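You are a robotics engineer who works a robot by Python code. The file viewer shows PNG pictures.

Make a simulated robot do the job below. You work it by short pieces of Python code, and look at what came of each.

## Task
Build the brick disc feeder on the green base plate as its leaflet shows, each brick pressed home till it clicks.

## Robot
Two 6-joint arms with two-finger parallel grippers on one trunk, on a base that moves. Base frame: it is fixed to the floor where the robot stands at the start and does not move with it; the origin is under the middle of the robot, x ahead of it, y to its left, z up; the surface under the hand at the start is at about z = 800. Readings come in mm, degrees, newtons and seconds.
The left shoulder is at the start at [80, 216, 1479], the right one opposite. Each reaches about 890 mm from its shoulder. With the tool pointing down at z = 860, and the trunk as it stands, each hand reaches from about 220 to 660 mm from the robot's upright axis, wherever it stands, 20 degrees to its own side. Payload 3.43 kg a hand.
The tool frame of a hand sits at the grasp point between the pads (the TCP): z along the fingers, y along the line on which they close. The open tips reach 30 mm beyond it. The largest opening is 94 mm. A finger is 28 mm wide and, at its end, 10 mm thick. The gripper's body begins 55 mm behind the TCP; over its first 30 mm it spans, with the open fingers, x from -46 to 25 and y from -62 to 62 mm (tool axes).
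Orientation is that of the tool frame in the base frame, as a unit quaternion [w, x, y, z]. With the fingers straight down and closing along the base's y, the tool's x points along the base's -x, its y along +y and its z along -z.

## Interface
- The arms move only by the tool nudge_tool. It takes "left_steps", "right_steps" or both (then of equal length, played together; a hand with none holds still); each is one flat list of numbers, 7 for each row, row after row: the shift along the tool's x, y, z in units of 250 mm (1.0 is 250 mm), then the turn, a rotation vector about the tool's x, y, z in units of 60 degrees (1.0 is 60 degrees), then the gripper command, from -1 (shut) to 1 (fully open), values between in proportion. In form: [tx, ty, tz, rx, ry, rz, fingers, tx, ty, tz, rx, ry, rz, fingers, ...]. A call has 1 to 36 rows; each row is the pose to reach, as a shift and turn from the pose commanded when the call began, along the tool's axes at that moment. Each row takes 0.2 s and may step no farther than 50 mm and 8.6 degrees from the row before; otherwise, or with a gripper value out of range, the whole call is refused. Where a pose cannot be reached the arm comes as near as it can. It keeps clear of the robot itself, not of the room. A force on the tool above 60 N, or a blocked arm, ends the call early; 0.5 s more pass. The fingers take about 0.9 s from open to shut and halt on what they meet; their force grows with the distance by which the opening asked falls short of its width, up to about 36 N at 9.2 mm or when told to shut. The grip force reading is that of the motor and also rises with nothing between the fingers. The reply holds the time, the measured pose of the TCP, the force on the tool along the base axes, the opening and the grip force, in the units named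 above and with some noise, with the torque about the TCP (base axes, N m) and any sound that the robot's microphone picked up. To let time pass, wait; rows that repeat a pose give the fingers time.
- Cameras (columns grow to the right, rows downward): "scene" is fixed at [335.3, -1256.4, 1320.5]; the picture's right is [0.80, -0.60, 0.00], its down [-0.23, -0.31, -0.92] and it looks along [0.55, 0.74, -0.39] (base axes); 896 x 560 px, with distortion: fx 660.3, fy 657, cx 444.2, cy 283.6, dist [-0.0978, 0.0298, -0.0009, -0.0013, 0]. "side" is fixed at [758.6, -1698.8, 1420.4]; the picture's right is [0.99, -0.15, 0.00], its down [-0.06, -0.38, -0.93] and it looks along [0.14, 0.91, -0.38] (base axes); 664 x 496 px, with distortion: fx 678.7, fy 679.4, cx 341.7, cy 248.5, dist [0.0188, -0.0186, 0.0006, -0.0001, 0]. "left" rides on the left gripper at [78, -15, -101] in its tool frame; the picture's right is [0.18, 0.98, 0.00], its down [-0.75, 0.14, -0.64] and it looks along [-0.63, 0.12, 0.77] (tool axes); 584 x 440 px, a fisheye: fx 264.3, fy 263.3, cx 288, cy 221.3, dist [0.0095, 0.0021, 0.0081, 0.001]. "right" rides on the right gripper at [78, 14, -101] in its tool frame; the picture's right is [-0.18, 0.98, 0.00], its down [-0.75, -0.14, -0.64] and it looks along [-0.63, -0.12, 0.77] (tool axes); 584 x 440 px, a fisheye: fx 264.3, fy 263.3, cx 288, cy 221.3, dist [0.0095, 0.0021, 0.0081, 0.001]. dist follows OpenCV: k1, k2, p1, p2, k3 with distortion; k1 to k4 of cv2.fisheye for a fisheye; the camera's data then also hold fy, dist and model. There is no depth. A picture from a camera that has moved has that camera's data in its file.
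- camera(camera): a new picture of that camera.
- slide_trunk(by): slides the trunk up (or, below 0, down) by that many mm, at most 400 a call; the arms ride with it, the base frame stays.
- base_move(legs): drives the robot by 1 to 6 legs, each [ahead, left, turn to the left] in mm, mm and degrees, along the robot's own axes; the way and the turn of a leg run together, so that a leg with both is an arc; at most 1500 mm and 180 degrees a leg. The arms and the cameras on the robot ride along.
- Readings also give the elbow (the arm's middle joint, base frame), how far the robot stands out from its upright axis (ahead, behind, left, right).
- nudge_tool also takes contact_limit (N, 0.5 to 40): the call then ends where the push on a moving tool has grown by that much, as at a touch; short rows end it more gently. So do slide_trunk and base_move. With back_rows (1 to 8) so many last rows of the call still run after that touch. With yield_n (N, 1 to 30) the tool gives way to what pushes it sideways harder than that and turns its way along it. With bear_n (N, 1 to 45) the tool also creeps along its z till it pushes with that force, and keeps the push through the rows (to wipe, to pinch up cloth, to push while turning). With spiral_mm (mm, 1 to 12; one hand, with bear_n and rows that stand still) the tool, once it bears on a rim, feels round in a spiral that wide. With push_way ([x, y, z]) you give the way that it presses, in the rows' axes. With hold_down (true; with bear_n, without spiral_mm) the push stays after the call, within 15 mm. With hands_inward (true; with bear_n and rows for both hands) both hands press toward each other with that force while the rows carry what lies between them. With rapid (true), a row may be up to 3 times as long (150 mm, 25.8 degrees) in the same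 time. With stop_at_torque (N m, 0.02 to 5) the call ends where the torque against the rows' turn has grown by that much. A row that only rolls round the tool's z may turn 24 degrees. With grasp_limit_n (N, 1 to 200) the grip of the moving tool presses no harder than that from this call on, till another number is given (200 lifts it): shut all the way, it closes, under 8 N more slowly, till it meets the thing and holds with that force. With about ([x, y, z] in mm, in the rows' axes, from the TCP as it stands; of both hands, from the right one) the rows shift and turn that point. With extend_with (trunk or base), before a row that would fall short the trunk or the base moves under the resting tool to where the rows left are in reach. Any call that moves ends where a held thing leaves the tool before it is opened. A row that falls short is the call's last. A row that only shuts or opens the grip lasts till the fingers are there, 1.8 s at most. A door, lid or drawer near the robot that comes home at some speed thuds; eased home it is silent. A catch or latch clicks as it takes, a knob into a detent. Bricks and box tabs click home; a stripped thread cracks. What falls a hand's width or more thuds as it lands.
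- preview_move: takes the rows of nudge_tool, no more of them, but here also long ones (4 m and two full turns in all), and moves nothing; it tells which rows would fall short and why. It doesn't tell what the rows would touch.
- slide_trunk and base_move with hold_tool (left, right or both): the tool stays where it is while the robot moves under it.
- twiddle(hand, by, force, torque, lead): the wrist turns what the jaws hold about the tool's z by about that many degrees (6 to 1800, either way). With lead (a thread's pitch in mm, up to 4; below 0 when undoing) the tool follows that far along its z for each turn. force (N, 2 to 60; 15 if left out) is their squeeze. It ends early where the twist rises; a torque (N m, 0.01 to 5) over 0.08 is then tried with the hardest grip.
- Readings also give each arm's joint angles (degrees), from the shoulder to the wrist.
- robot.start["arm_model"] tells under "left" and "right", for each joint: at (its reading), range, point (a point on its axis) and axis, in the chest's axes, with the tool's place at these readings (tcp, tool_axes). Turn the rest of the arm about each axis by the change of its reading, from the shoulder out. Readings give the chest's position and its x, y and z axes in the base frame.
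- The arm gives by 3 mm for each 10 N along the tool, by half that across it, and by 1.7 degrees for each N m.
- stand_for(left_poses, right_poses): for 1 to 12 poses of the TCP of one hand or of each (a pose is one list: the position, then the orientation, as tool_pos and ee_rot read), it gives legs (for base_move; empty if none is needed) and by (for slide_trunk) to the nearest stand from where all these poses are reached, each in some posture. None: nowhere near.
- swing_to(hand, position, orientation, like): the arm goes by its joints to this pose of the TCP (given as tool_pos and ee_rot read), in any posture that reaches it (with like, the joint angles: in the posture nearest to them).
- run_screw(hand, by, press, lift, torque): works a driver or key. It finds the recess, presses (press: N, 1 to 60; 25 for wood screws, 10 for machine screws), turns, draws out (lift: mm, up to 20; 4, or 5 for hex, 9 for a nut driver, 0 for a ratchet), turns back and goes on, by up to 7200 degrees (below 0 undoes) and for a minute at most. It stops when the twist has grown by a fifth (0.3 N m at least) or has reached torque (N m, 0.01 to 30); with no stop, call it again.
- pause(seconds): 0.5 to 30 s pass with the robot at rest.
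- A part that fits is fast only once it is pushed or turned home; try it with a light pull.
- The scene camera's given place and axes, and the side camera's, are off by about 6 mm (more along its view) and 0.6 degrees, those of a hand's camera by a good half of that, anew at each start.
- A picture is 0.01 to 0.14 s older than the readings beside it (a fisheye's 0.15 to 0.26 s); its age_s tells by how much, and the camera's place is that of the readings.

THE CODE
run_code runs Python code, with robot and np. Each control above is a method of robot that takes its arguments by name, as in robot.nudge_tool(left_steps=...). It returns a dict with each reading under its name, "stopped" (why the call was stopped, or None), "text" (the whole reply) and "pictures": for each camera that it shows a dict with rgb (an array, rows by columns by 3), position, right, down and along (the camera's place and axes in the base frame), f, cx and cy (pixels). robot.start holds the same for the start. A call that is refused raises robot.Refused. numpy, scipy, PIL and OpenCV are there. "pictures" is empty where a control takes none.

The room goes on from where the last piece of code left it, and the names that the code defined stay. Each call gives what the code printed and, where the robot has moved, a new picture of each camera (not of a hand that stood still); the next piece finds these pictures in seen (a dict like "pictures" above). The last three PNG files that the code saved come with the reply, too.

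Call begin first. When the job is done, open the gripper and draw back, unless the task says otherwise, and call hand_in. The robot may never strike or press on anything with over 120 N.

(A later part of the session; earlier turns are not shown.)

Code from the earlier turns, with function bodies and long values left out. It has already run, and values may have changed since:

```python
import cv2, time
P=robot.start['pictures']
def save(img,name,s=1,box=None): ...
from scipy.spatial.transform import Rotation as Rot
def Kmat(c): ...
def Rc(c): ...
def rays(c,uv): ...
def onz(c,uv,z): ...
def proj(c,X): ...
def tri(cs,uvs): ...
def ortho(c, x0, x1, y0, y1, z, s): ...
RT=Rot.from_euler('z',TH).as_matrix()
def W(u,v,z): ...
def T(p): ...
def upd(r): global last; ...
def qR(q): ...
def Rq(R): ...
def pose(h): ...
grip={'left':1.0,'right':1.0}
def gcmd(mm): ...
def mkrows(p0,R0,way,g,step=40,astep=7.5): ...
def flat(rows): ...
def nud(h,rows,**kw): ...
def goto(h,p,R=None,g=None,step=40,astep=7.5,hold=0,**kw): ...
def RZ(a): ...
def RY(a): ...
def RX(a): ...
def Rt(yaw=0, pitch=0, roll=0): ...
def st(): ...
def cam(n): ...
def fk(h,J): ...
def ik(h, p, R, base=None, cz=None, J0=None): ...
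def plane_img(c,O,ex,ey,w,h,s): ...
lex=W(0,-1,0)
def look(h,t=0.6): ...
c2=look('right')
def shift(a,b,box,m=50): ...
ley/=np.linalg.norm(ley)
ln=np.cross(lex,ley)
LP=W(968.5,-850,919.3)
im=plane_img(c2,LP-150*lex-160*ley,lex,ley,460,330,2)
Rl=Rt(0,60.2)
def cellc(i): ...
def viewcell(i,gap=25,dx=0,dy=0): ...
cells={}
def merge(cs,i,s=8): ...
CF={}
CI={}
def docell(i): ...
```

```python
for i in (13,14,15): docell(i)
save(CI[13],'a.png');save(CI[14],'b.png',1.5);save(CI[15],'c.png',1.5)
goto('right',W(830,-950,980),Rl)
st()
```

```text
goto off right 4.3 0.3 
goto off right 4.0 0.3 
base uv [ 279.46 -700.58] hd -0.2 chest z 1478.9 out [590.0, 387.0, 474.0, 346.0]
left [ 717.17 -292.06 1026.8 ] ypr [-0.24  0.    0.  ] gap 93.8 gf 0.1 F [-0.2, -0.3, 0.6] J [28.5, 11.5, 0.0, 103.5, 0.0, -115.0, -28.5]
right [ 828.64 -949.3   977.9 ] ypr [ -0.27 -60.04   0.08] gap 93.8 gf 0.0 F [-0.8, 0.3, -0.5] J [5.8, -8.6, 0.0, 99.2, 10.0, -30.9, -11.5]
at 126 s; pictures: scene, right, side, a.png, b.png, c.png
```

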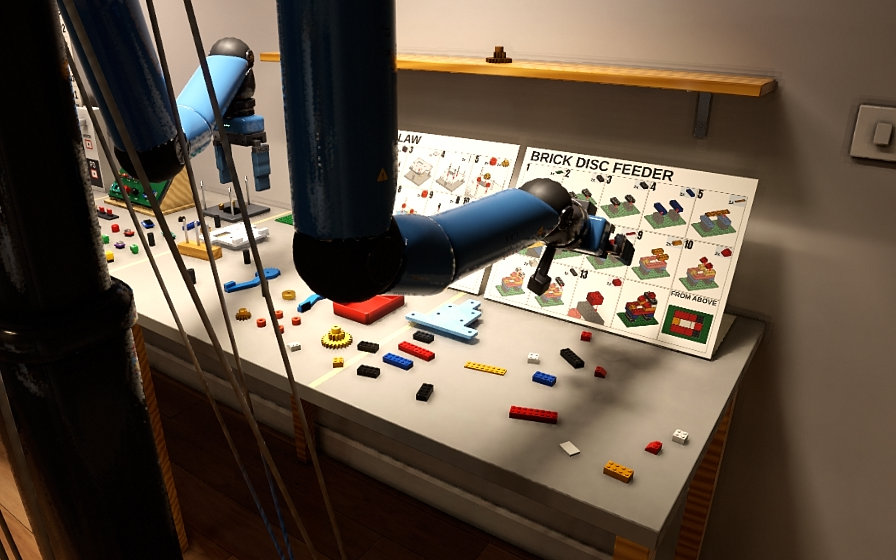

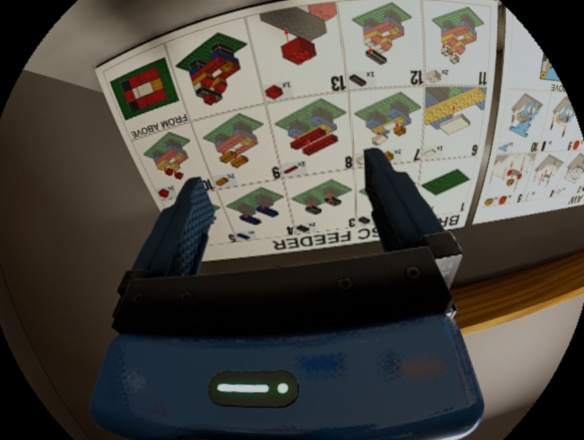

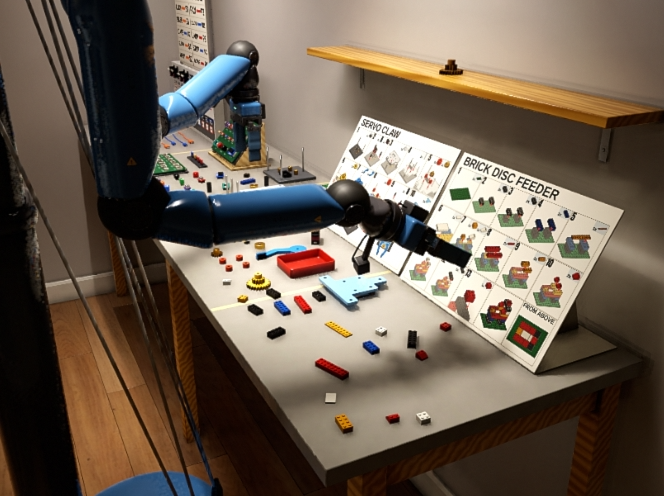

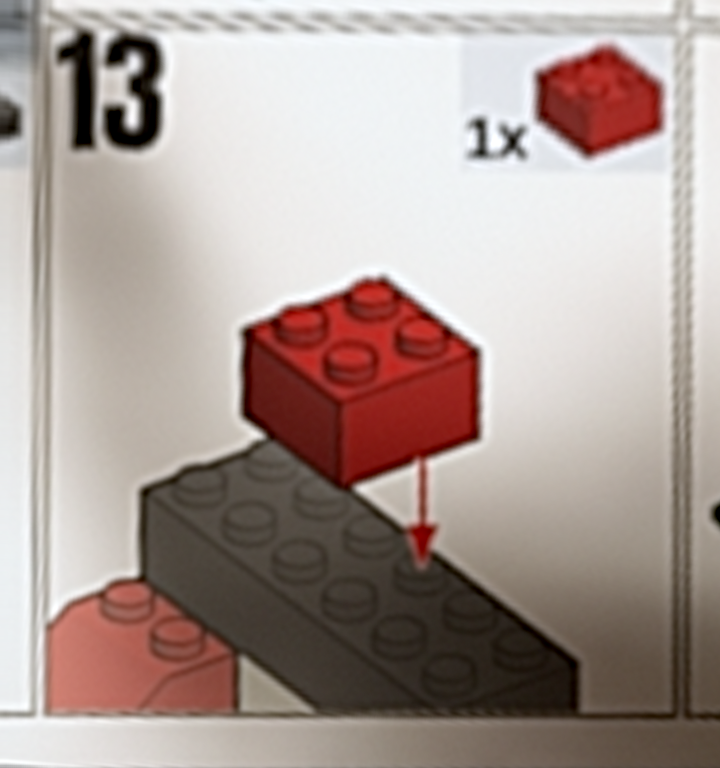

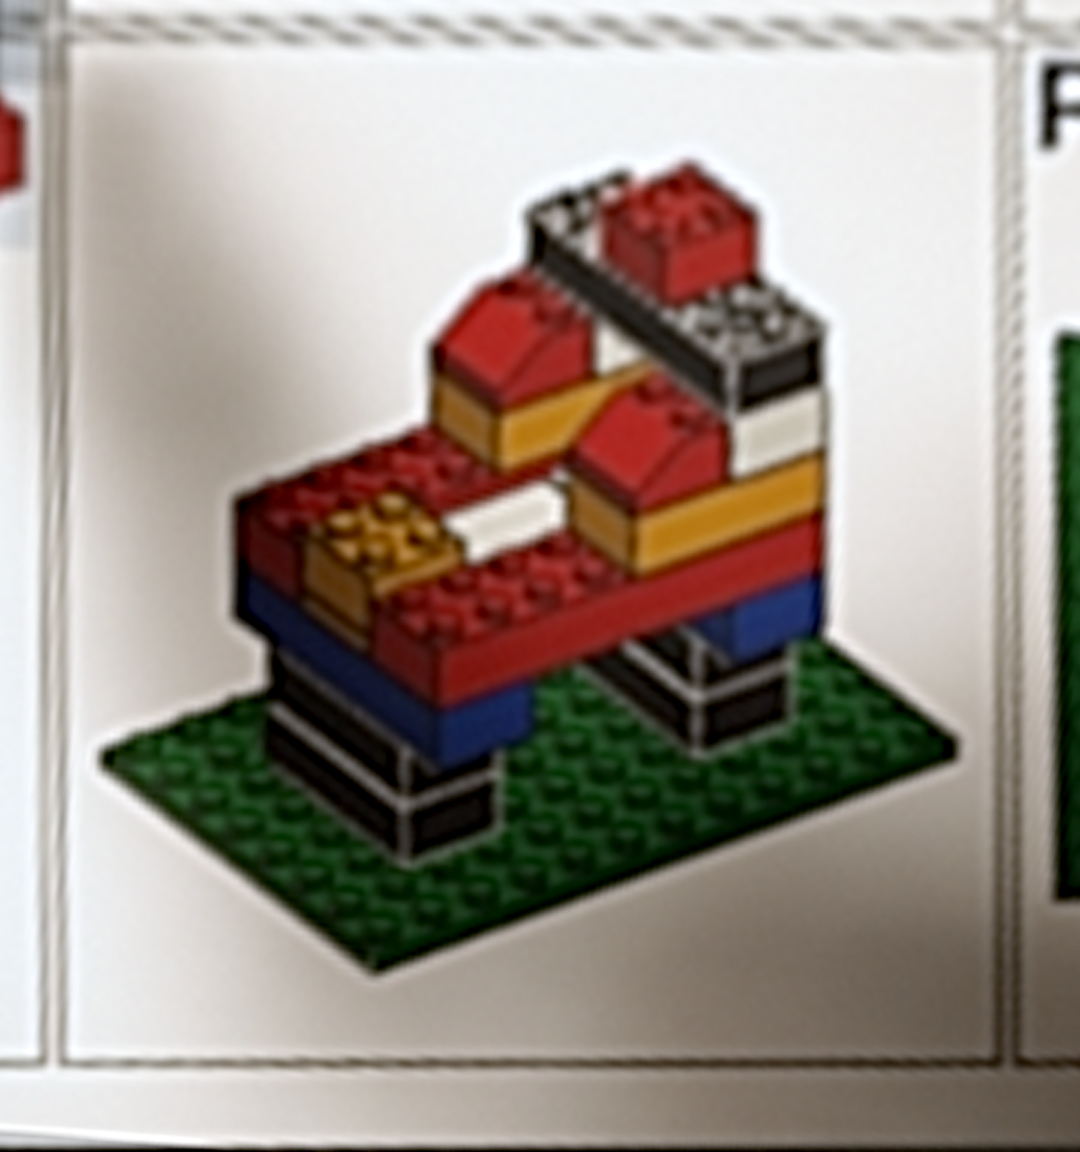

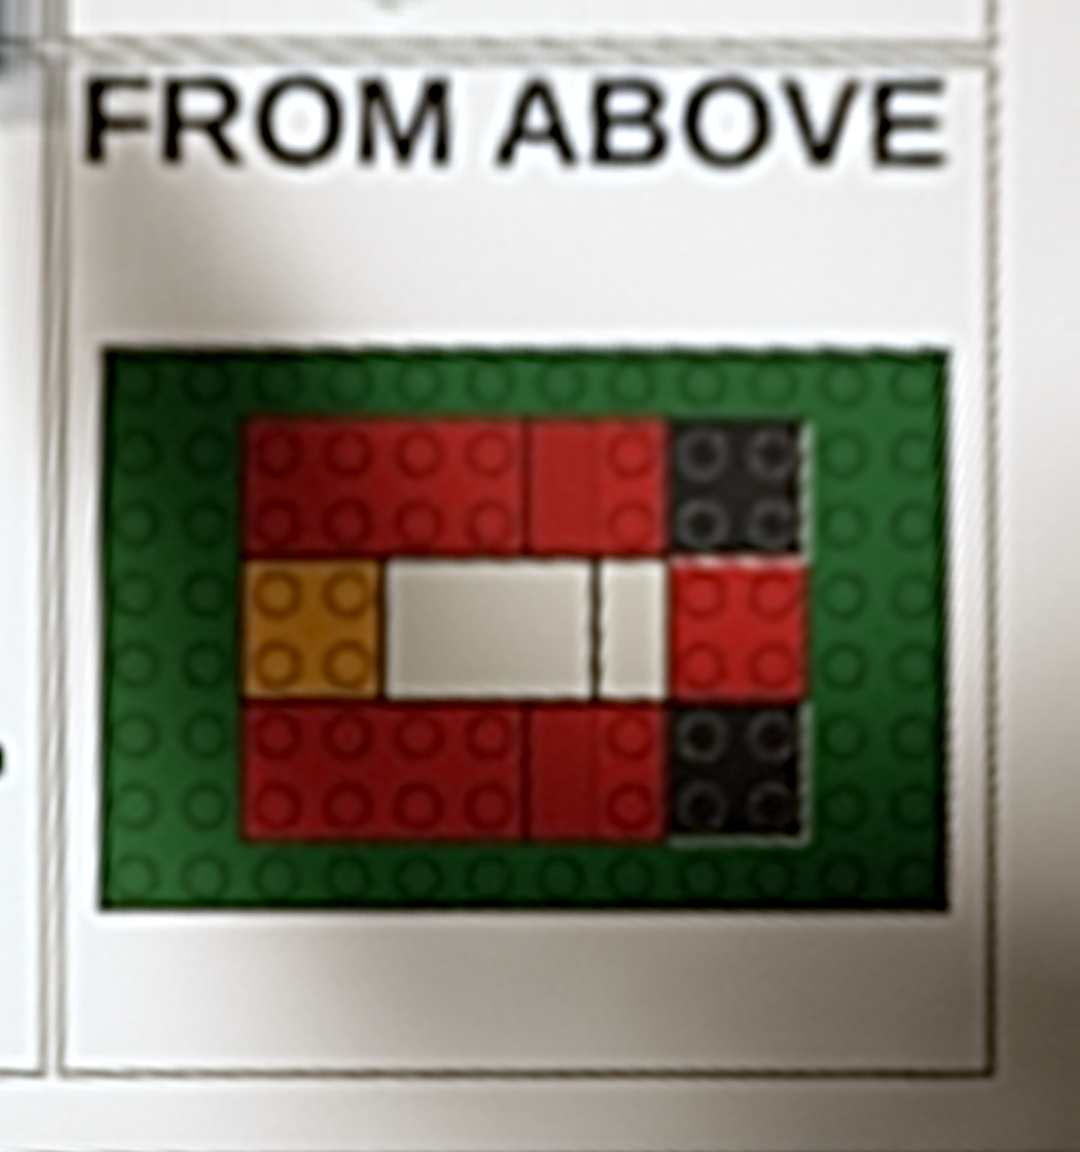

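```python
def orthoT(c,u0,u1,v0,v1,z,s,mask=True):
    us=np.arange(u1,u0,-1/s); vs=np.arange(v1,v0,-1/s)
    V,U=np.meshgrid(vs,us)
    X=np.stack([U.ravel(),V.ravel(),np.full(U.size,z)],1)@RT.T
    uv=proj(c,X).astype(np.float32)
    return cv2.remap(c['rgb'],uv[:,0].reshape(U.shape),uv[:,1].reshape(U.shape),cv2.INTER_CUBIC)
def grid(im,u1,v1,s,st=50):
    im=np.ascontiguousarray(im); H,Wd=im.shape[:2]
    for u in np.arange(np.floor(u1/st)*st,u1-H/s,-st):
        y=int((u1-u)*s); cv2.line(im,(0,y),(12,y),(255,0,255),1); cv2.putText(im,str(int(u)),(14,y+4),0,0.4,(255,0,255),1)
    for v in np.arange(np.floor(v1/st)*st,v1-Wd/s,-st):
        x=int((v1-v)*s); cv2.line(im,(x,0),(x,12),(255,0,255),1); cv2.putText(im,str(int(v)),(x-16,24),0,0.4,(255,0,255),1)
    return im
SV=[]
goto('right',W(790,-1000,950),Rt(0,20)); SV.append(look('right'))
goto('right',W(790,-750,950),Rt(0,20)); SV.append(look('right'))
goto('right',W(740,-620,950),Rt(0,15)); SV.append(look('right')); st()
for n,c,v in zip('abc',SV,(-1000,-750,-620)):
    save(grid(orthoT(c,490,950,v-230,v+230,800,2),950,v+230,2),n+'.png')
```

```text
goto off right 4.5 0.2 
goto off right 4.1 0.4 
base uv [ 279.46 -700.58] hd -0.2 chest z 1478.9 out [497.0, 387.0, 475.0, 346.0]
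left [ 716.88 -291.65 1026.7 ] ypr [-0.24  0.    0.  ] gap 93.8 gf 0.1 F [0.1, 0.0, 0.2] J [28.5, 11.5, 0.0, 103.5, 0.0, -115.0, -28.5]
right [ 741.88 -619.89  946.3 ] ypr [  0.04 -14.77  -0.06] gap 93.8 gf 0.0 F [-0.5, 0.0, -0.6] J [-41.8, 15.0, 0.0, 82.7, -9.8, -86.7, 41.1]
at 133 s; pictures: scene, right, side, a.png, b.png, c.png
```

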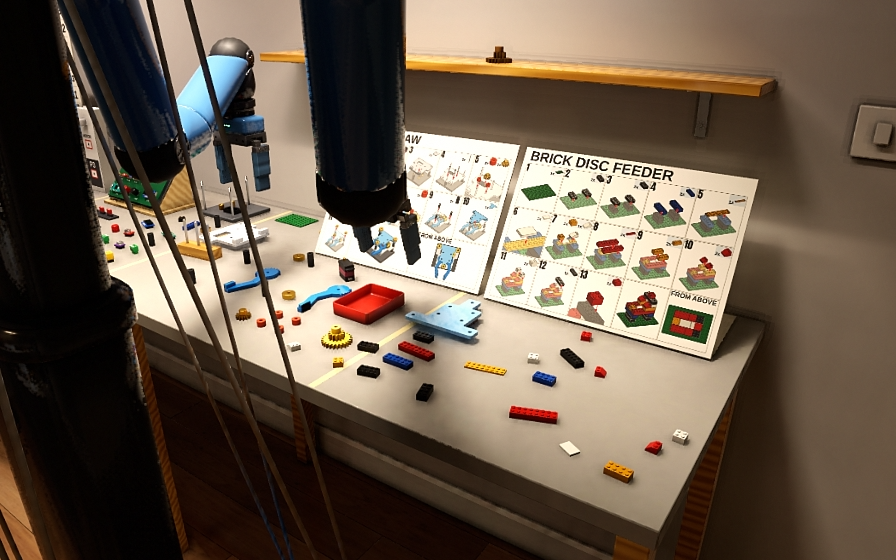

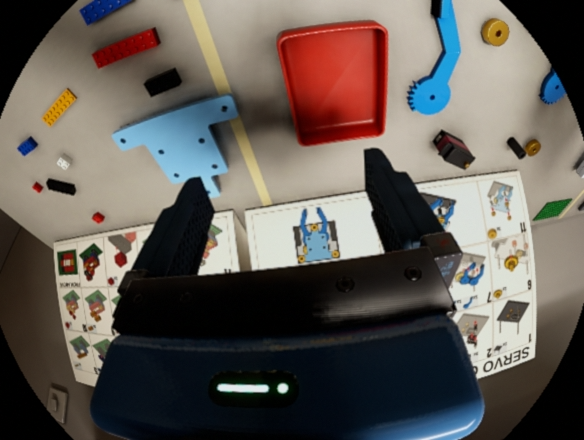

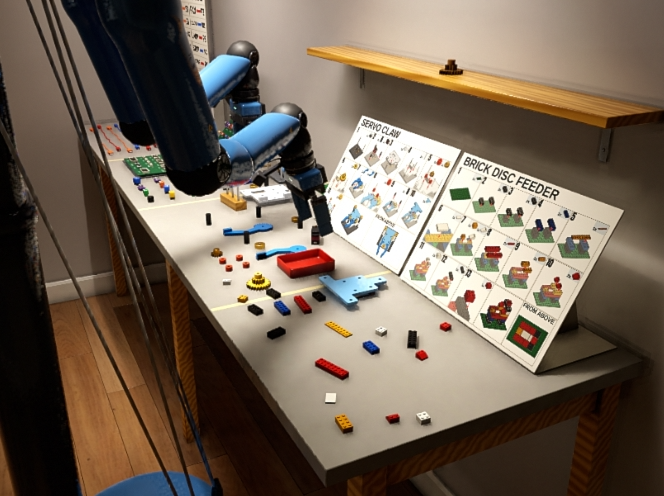

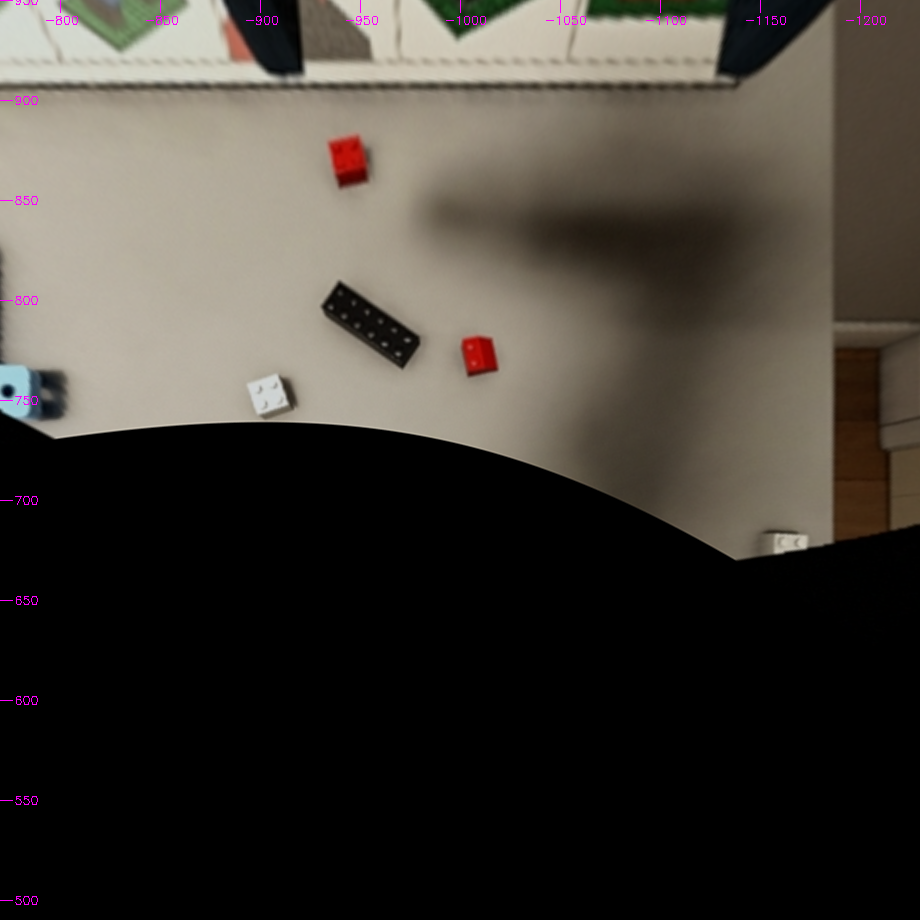

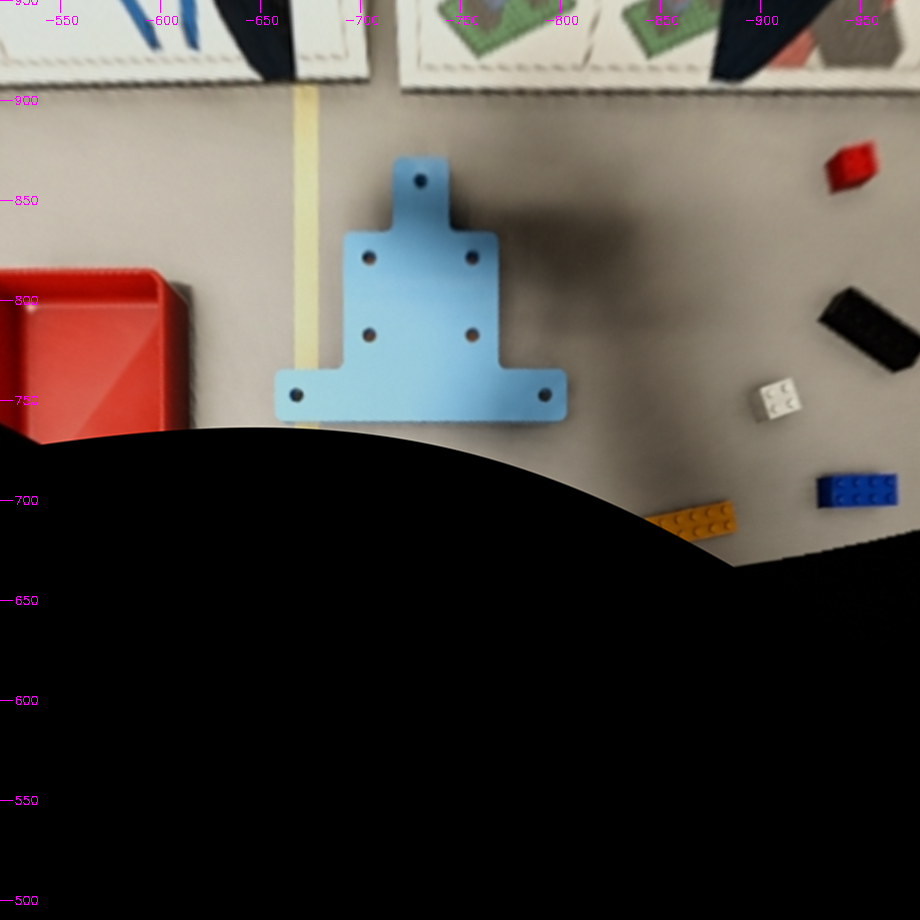

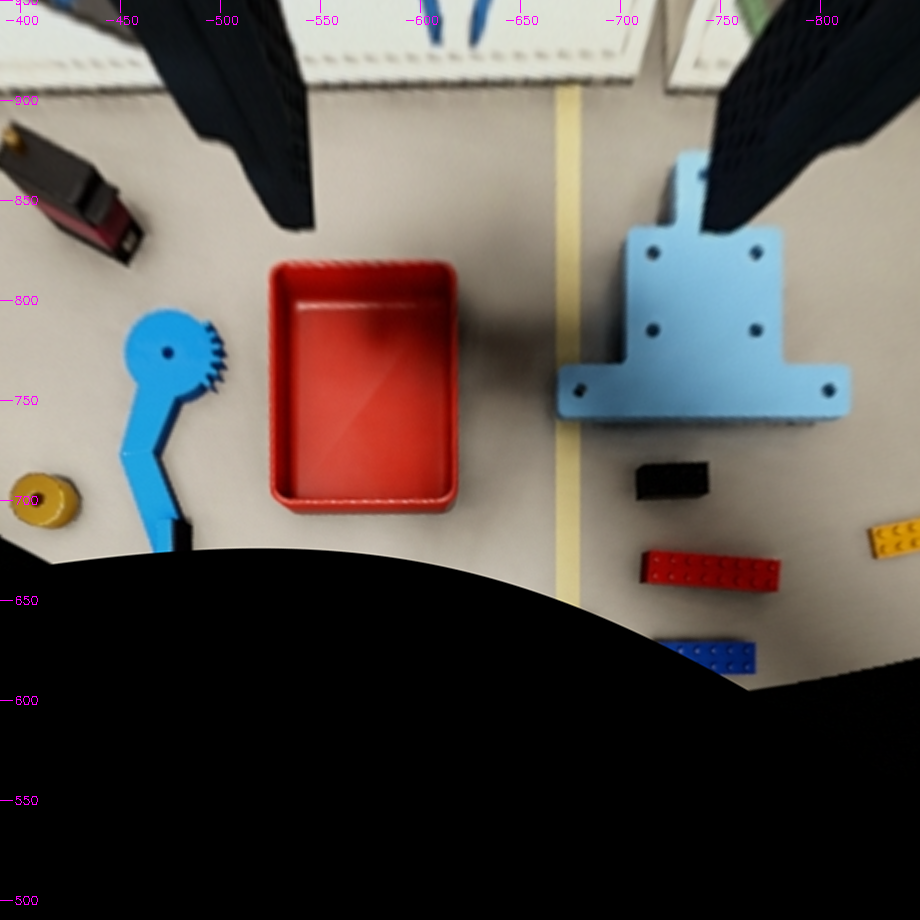

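```python
goto('right',W(720,-900,1000),Rt(0,5))
r=upd(robot.base_move(legs=[[0,290,0]]));print(r['stopped']);st()
goto('left',W(850,-80,1020),Rt(-10,35));cl=look('left');st()
save(grid(orthoT(cl,750,1200,-400,200,800,1.8),1200,200,1.8),'a.png')
```

```text
None
base uv [ 277.95 -411.17] hd -0.5 chest z 1479.1 out [495.0, 387.0, 478.0, 371.0]
left [ 720.34   -0.61 1025.7 ] ypr [-0.35  0.04 -0.23] gap 93.8 gf 0.1 F [-0.4, -0.1, 1.0] J [28.6, 11.5, 0.0, 103.4, 0.0, -115.0, -28.5]
right [ 721.93 -607.29  999.8 ] ypr [-0.22 -5.2  -0.13] gap 93.8 gf 0.2 F [-0.2, 0.6, -0.1] J [-3.3, 0.8, 0.0, 111.5, -0.4, -107.1, 3.0]
base uv [ 277.55 -413.35] hd -0.4 chest z 1478.6 out [611.0, 387.0, 407.0, 371.0]
left [ 851.54  -81.29 1019.1 ] ypr [ -9.92 -35.02   0.12] gap 93.8 gf 0.0 F [0.4, 0.6, 1.1] J [20.1, 8.3, 0.0, 99.6, 16.8, -77.1, -28.9]
right [ 721.71 -611.75  999.  ] ypr [-0.22 -5.22 -0.02] gap 93.8 gf 0.0 F [1.2, -0.4, 0.2] J [-3.3, 0.8, 0.0, 111.5, -0.3, -107.1, 3.0]
at 140 s; pictures: scene, right, left, side, a.png
```

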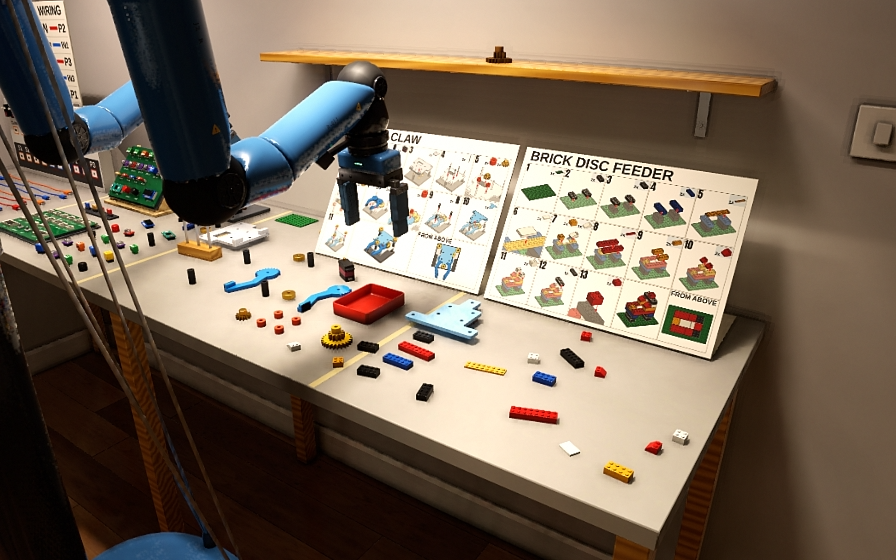

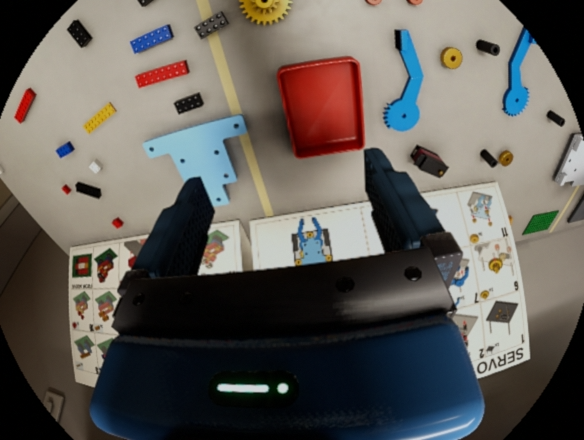

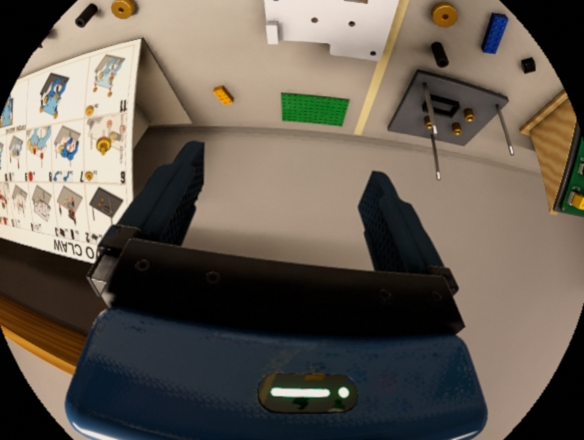

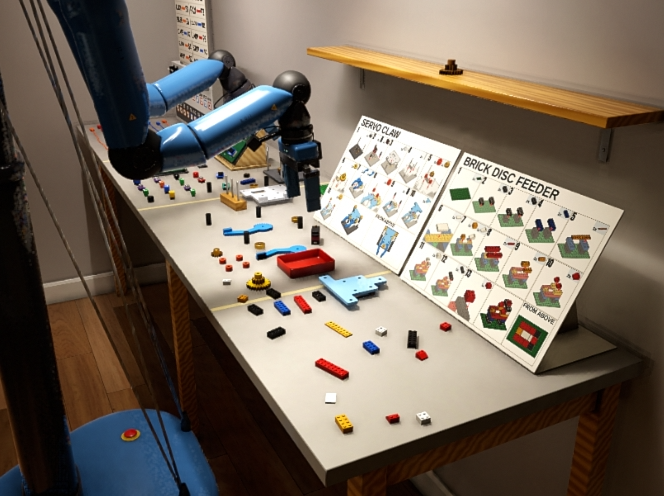

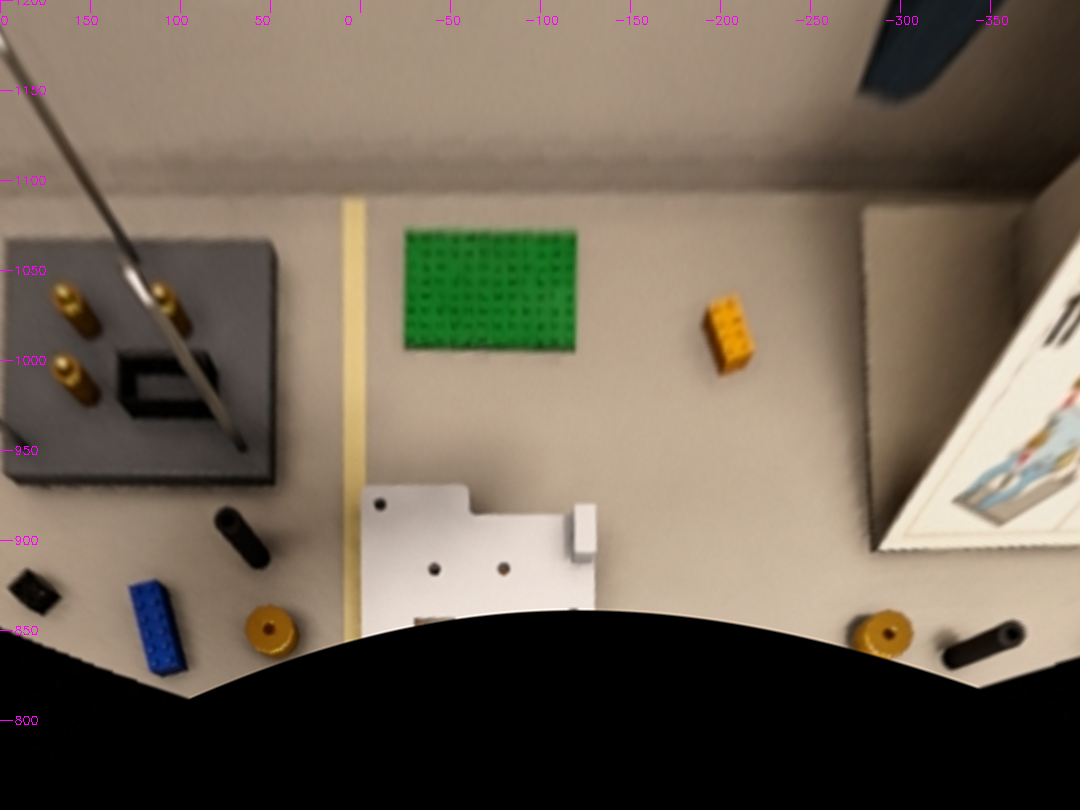

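```python
print('leg foot',T(onz(P['right'],[(362,52),(362,60),(153,175)],0)), T(onz(P['left'],[(500,25),(515,25)],0)))
goto('left',W(760,40,1020),Rt(0,5));cl2=look('left')
goto('left',W(720,-100,1020),Rt(0,5));cl3=look('left');st()
save(grid(orthoT(cl2,550,1000,-250,350,800,1.8),1000,350,1.8),'a.png')
save(cl2['rgb'],'b.png',2);save(cl3['rgb'],'c.png',2)
for base in [(280,-411,0),(200,-300,0),(180,-200,0),(200,-300,-25),(280,-450,-20)]:
  for cz in (1350,1250):
    print(base,cz,[ (ik('left',W(*p),Rt(y,pt),base,cz)[1]) for p,y,pt in [((1039,-72,830),0,0),((1039,-72,830),0,15),((1015,-203,830),10,0),((850,110,830),10,0)]])
```

```text
leg foot [[  562.84    -9.76     0.  ]
 [  593.43   -23.56     0.  ]
 [  576.42 -1143.3      0.  ]] [[ 379.91 1244.1     0.  ]
 [ 363.71 1340.65    0.  ]]
goto off left 3.6 0.2 
base uv [ 277.55 -413.35] hd -0.4 chest z 1478.6 out [488.0, 387.0, 378.0, 371.0]
left [ 719.53 -100.19 1023.6 ] ypr [-0.23 -4.88  0.04] gap 93.8 gf 0.1 F [0.1, 0.5, 0.6] J [16.2, 3.2, 0.0, 113.3, 1.3, -111.7, -15.4]
right [ 721.59 -611.82  999.  ] ypr [-0.22 -5.22 -0.02] gap 93.8 gf 0.1 F [-0.5, -0.4, 0.5] J [-3.3, 0.8, 0.0, 111.5, -0.3, -107.1, 3.0]
(280, -411, 0) 1350 [56.2, 25.0, 32.2, 0.0]
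(280, -411, 0) 1250 [28.3, 0.0, 4.1, 0.0]
(200, -300, 0) 1350 [105.1, 75.6, 94.6, 0.0]
(200, -300, 0) 1250 [77.0, 43.7, 66.5, 0.0]
(180, -200, 0) 1350 [123.3, 94.8, 124.8, 0.0]
(180, -200, 0) 1250 [94.9, 62.7, 96.5, 0.0]
(200, -300, -25) 1350 [48.3, 16.2, 31.9, 0.0]
(200, -300, -25) 1250 [20.3, 0.0, 3.8, 0.0]
(280, -450, -20) 1350 [24.0, 0.0, 0.0, 0.0]
(280, -450, -20) 1250 [0.0, 0.0, 0.0, 0.0]
at 145 s; pictures: scene, left, side, a.png, b.png, c.png
```

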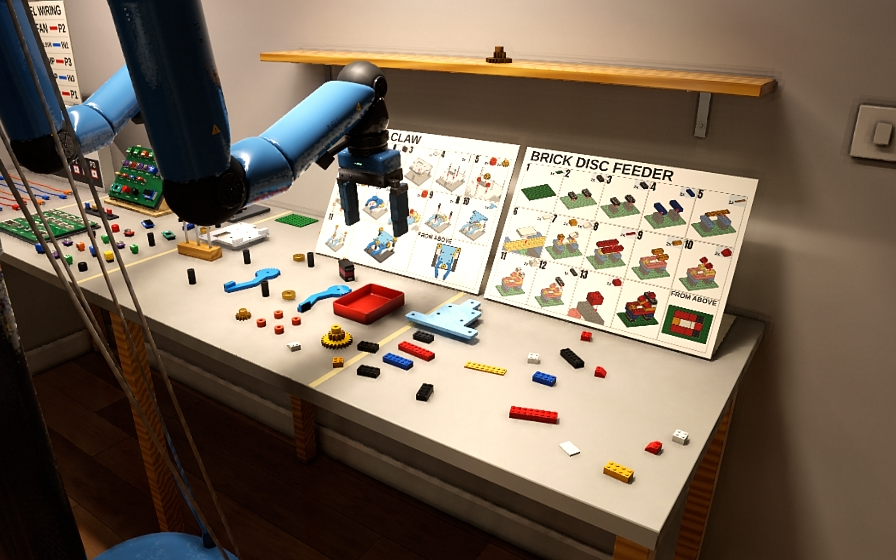

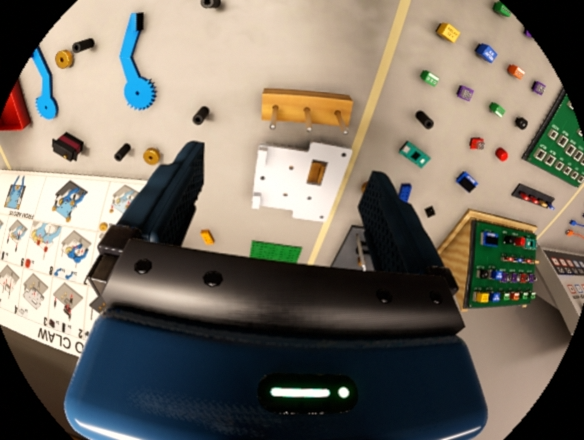

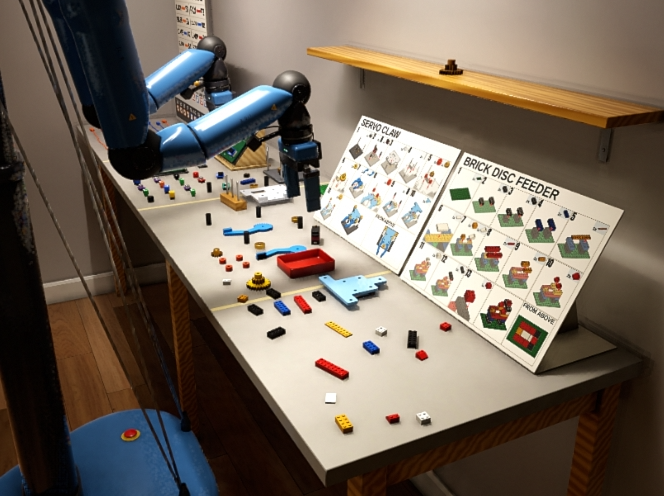

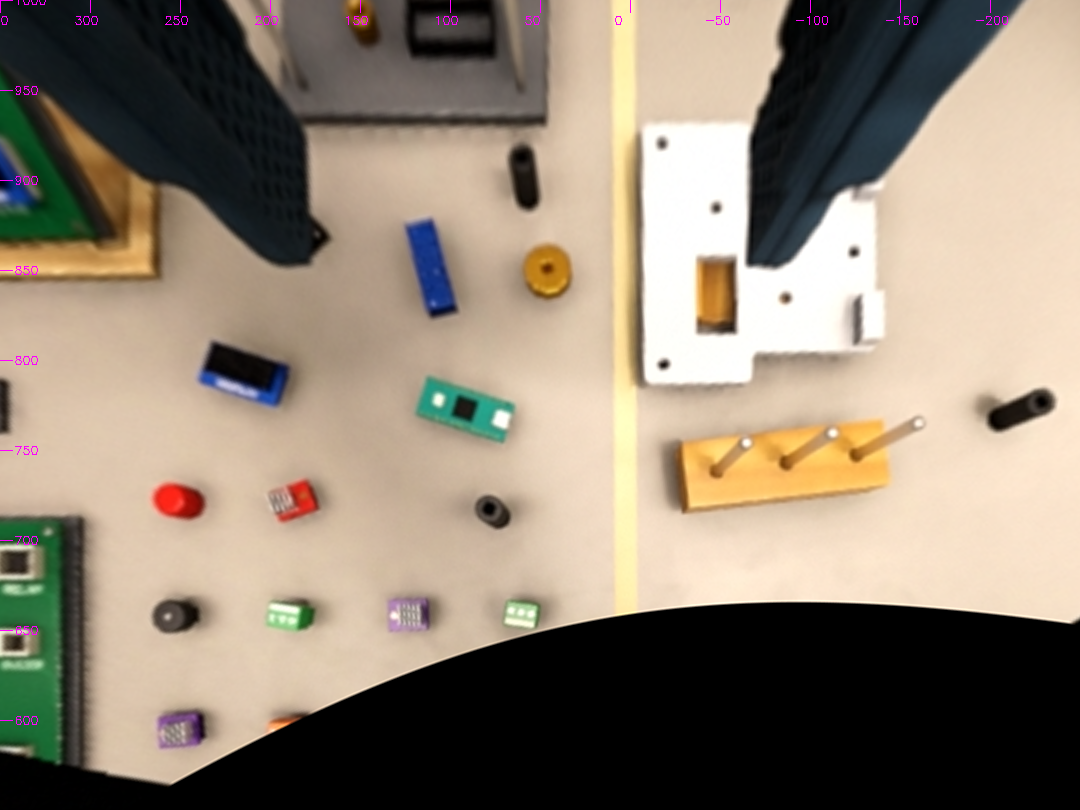

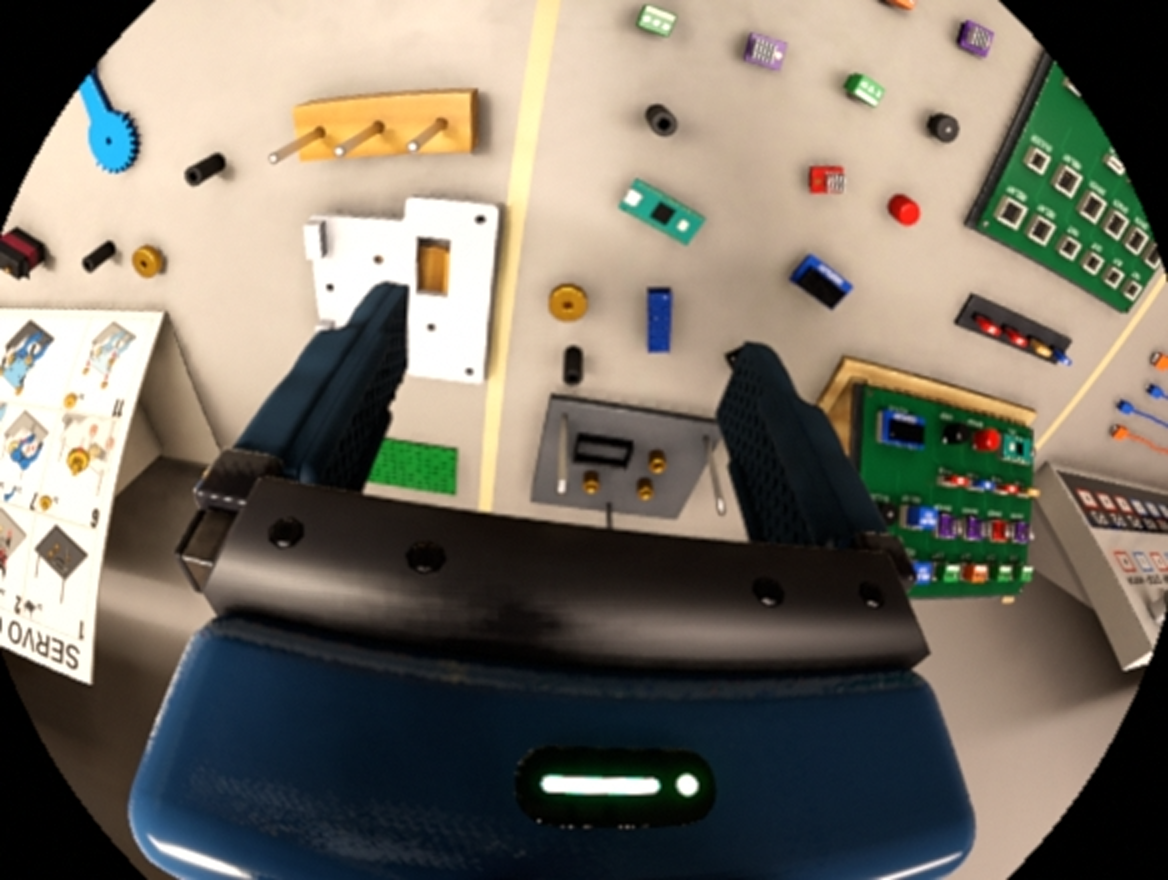

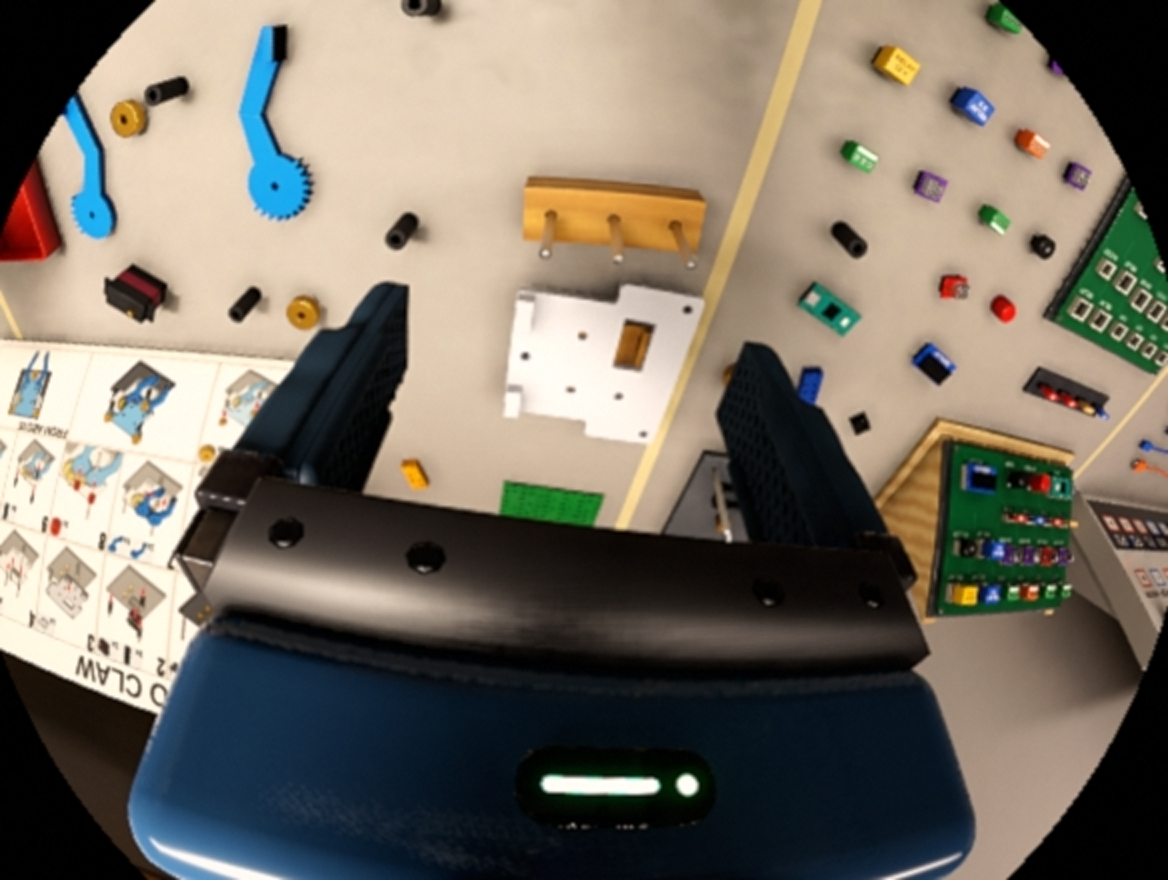

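```python
cmd={}
def sync(h): cmd[h]=pose(h)
def nud(h,rows,**kw):
    r=upd(robot.nudge_tool(**{h+'_steps':flat(rows)},**kw))
    grip[h]=rows[-1][6]
    p,R=cmd[h]; w=np.array(rows[-1])
    cmd[h]=(p+R@w[:3]*250,R@Rot.from_rotvec(np.radians(w[3:6]*60)).as_matrix())
    if r['stopped'] or 'bear_n' in kw or 'yield_n' in kw or np.linalg.norm(cmd[h][0]-pose(h)[0])>12: sync(h)
    return r
def rerr(R1,R): return np.degrees(Rot.from_matrix(R@R1.T).as_rotvec())
def goto(h,p,R=None,g=None,step=40,astep=7.5,hold=0,quiet=False,via=(),**kw):
    p=np.array(p,float)
    if R is None: R=cmd[h][1]
    way=[(np.array(q,float),R if Q is None else Q) for q,Q in via]+[(p,R)]
    for k,(pw,Rw) in enumerate(way):
      for it in range(6):
        p0,R0=cmd[h]
        rows=mkrows(p0,R0,[(pw,Rw)],grip[h] if g is None else g,step,astep)
        if k==len(way)-1: rows+= [rows[-1]]*hold
        r=nud(h,rows[:36],**kw)
        if r['stopped']:
            if not quiet: print('STOPPED',r['stopped'])
            return r
        if len(rows)<=36: break
    p1,R1=pose(h)
    e=np.linalg.norm(p1-p); a=np.linalg.norm(rerr(R1,R))
    if (e>5 or a>2): print('goto off',h,round(e,1),round(a,1),r['text'][:300] if e>10 else '')
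    return r
def wait(t=0.5): return upd(robot.pause(seconds=t))
wait();sync('left');sync('right')
p0=W(720,-100,980);R0=Rt(0,0)
for d in [(0,0,0),(20,0,0),(0,0,0),(0,20,0),(0,0,0),(0,0,20),(0,0,0),(1,0,0),(2,0,0),(3,0,0),(2,0,0),(1,0,0),(0,0,0),(0,1,0),(0,2,0),(0,1,0),(0,0,0),(0,0,-1),(0,0,-2)]:
    p=p0+W(*d); goto('left',p,R0); e=[T(pose('left')[0]-p)]
    for k in range(2): wait(1); e.append(T(pose('left')[0]-p))
    print(d,*e,T(rerr(R0,pose('left')[1])))
```

```text
(0, 0, 0) [-1.99  1.26 -0.6 ] [-1.55  1.32 -1.  ] [-1.68  1.26 -1.  ] [-0.17 -0.32  0.23]
(20, 0, 0) [-1.09  0.14 -0.6 ] [-1.34  0.01 -0.6 ] [-1.31  0.1  -0.5 ] [-0.17 -0.32  0.23]
(0, 0, 0) [-0.57 -0.16  0.1 ] [-0.22 -0.07  0.  ] [-0.31 -0.04  0.  ] [-0.17 -0.32  0.23]
(0, 20, 0) [ 0.18 -1.03 -1.3 ] [ 0.4 -1.  -1.5] [ 0.37 -0.78 -1.6 ] [-0.17 -0.32  0.23]
(0, 0, 0) [-1.26 -1.62 -1.4 ] [-1.04  0.63 -2.5 ] [-1.1   0.44 -2.4 ] [-0.19 -0.43  0.23]
(0, 0, 20) [ 1.11 -0.82 -2.9 ] [ 1.05 -0.7  -3.  ] [ 1.05 -0.7  -3.  ] [-0.19 -0.43  0.23]
(0, 0, 0) [ 2.41 -1.36 -1.9 ] [ 2.19 -1.39 -1.8 ] [ 2.19 -1.39 -1.8 ] [-0.19 -0.43  0.23]
(1, 0, 0) [ 1.76 -1.26 -1.6 ] [ 1.79 -1.17 -1.5 ] [ 1.79 -1.17 -1.5 ] [-0.19 -0.43  0.23]
(2, 0, 0) [ 0.79 -1.17 -1.9 ] [ 1.01 -1.13 -1.8 ] [ 0.88 -1.2  -1.8 ] [-0.19 -0.43  0.23]
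(3, 0, 0) [ 1.34 -0.94 -1.  ] [ 1.43 -0.97 -1.3 ] [ 1.43 -0.97 -1.3 ] [-0.19 -0.43  0.23]
(2, 0, 0) [ 1.54  0.48 -1.3 ] [ 1.42  0.42 -1.3 ] [ 1.42  0.42 -1.3 ] [-0.19 -0.43  0.23]
(1, 0, 0) [-0.49  1.48 -1.8 ] [-0.62  1.42 -1.9 ] [-0.62  1.42 -1.9 ] [-0.19 -0.43  0.23]
(0, 0, 0) [ 0.38  1.42 -1.9 ] [ 0.38  1.42 -1.9 ] [ 0.38  1.42 -1.9 ] [-0.19 -0.43  0.23]
(0, 1, 0) [ 0.38  0.42 -1.9 ] [ 0.38  0.42 -1.9 ] [ 0.38  0.42 -1.9 ] [-0.19 -0.43  0.23]
(0, 2, 0) [ 0.44  1.82 -2.6 ] [ 0.41  1.73 -2.7 ] [ 0.41  1.73 -2.7 ] [-0.19 -0.43  0.23]
(0, 1, 0) [ 0.41  2.73 -2.7 ] [ 0.41  2.73 -2.7 ] [ 0.41  2.73 -2.7 ] [-0.19 -0.43  0.23]
(0, 0, 0) [-0.22  1.83 -0.8 ] [-0.32  1.86 -0.9 ] [-0.32  1.86 -0.9 ] [-0.19 -0.43  0.23]
(0, 0, -1) [-0.32  1.86  0.2 ] [-0.32  1.86  0.2 ] [-0.32  1.86  0.1 ] [-0.19 -0.43  0.23]
(0, 0, -2) [-0.28  0.38 -2.5 ] [ 0.13  0.66 -2.4 ] [ 0.   0.6 -2.4] [-0.19 -0.43  0.23]
at 193 s; pictures: scene, left, side
```

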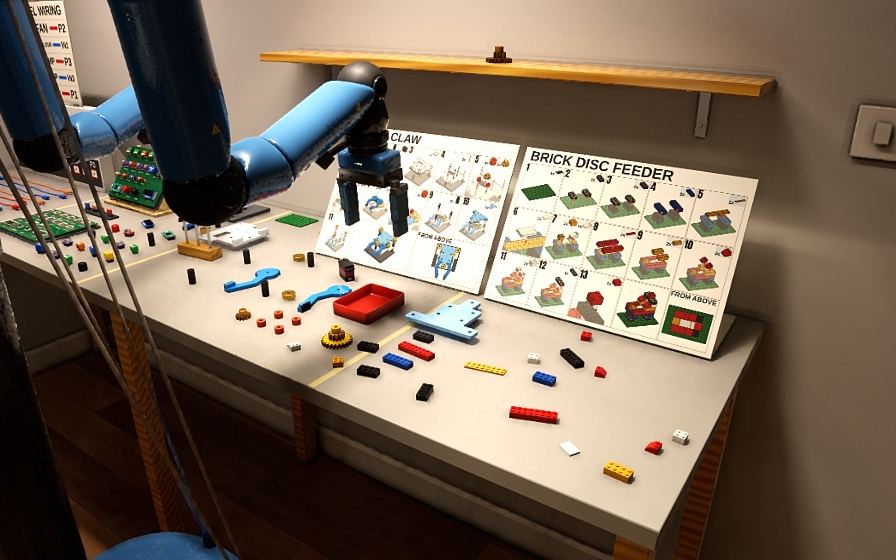

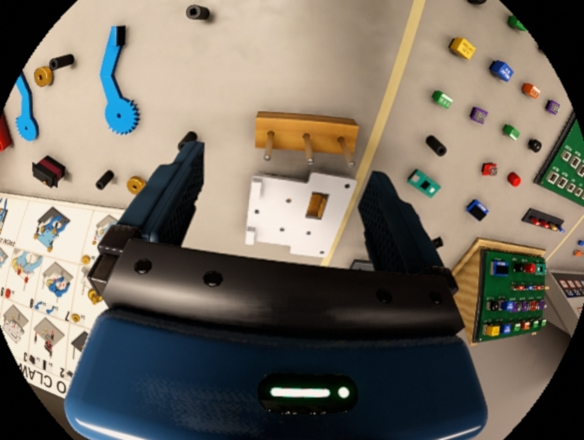

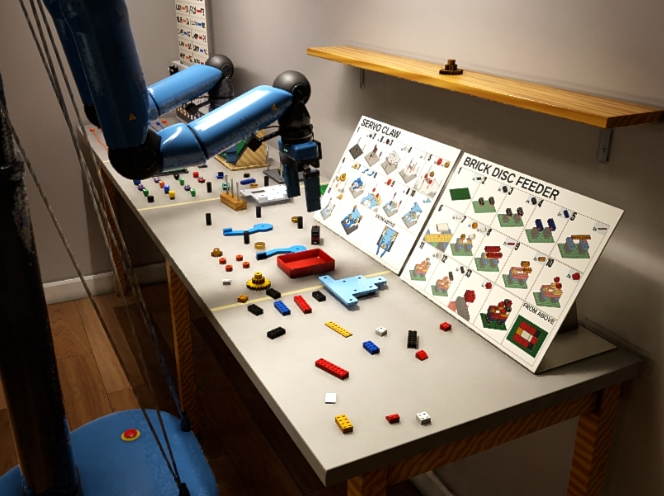

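```python
p0=W(680,0,960)
goto('left',p0,R0); ref=look('left')
def orth_ref(c):
    d=dict(ref); d['rgb']=c['rgb']; return cv2.cvtColor(orthoT(d,630,790,30,150,805,3),cv2.COLOR_RGB2GRAY).astype(np.float32)
A=orth_ref(ref); save(A.astype(np.uint8),'a.png')
for d in [(0,0,0),(1,0,0),(2,0,0),(3,0,0),(2,0,0),(1,0,0),(0,0,0),(0,.5,0),(0,1,0),(0,2,0),(0,1,0),(0,0,0),(30,0,0),(0,0,0),(0,-30,0),(0,0,0),(0,0,40),(0,0,0)]:
    p=p0+W(*d); goto('left',p,R0); c=look('left')
    if max(np.abs(d))>5: continue
    M=np.eye(2,3,dtype=np.float32); _,M=cv2.findTransformECC(A,orth_ref(c),M,cv2.MOTION_TRANSLATION,(3,100,1e-6),None,5)
    print(d,'seen',np.array([M[1,2],M[0,2]])/3,'read',T(c['tp']-ref['tp']),'camread',T(c['position']-ref['position']))
```

```text
(0, 0, 0) seen [-0.02 -0.12] read [-0.03 -0.09  0.  ] camread [0. 0. 0.]
(1, 0, 0) seen [ 0.48 -0.59] read [ 1.61 -0.85  0.  ] camread [ 1.11 -0.16 -1.2 ]
(2, 0, 0) seen [ 1.05 -1.12] read [ 1.84 -1.13 -1.2 ] camread [ 2.91 -0.44  0.  ]
(3, 0, 0) seen [ 1.97 -1.41] read [ 2.5  -1.99 -0.4 ] camread [ 2.6  -2.65  1.4 ]
(2, 0, 0) seen [ 0.74 -1.38] read [ 1.9  -1.89 -2.  ] camread [ 1.71 -1.51  0.1 ]
(1, 0, 0) seen [-0.12 -1.14] read [-0.28 -0.85  0.  ] camread [ 0.1 -1.3  1.1]
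(0, 0, 0) seen [-0.79 -1.72] read [ 0.39 -2.97  0.4 ] camread [-0.76 -0.7   0.2 ]
(0, 0.5, 0) seen [-1.22 -1.27] read [-0.75 -1.96 -0.5 ] camread [-0.57 -1.08  0.7 ]
(0, 1, 0) seen [-1.15 -1.3 ] read [-0.6 -1.8 -0.8] camread [-0.44 -1.01  0.4 ]
(0, 2, 0) seen [-0.84 -0.32] read [-0.89  0.19 -0.5 ] camread [-0.    0.63 -0.8 ]
(0, 1, 0) seen [-0.76 -1.06] read [-1.89 -1.27  0.4 ] camread [ 0.29 -0.73  0.4 ]
(0, 0, 0) seen [-1.01 -2.15] read [-0.69 -3.35 -1.2 ] camread [-1.04 -2.18 -0.1 ]
(0, 0, 0) seen [-1.09 -3.08] read [-0.78 -4.59  1.2 ] camread [-0.34 -1.99 -0.1 ]
(0, 0, 0) seen [-0.62 -2.46] read [-0.12 -2.91  0.1 ] camread [-0.28 -2.75  0.3 ]
(0, 0, 0) seen [ 0.82 -2.34] read [ 1.33 -2.65 -1.1 ] camread [ 2.19 -1.35 -0.3 ]
at 216 s; pictures: scene, left, side, a.png
```

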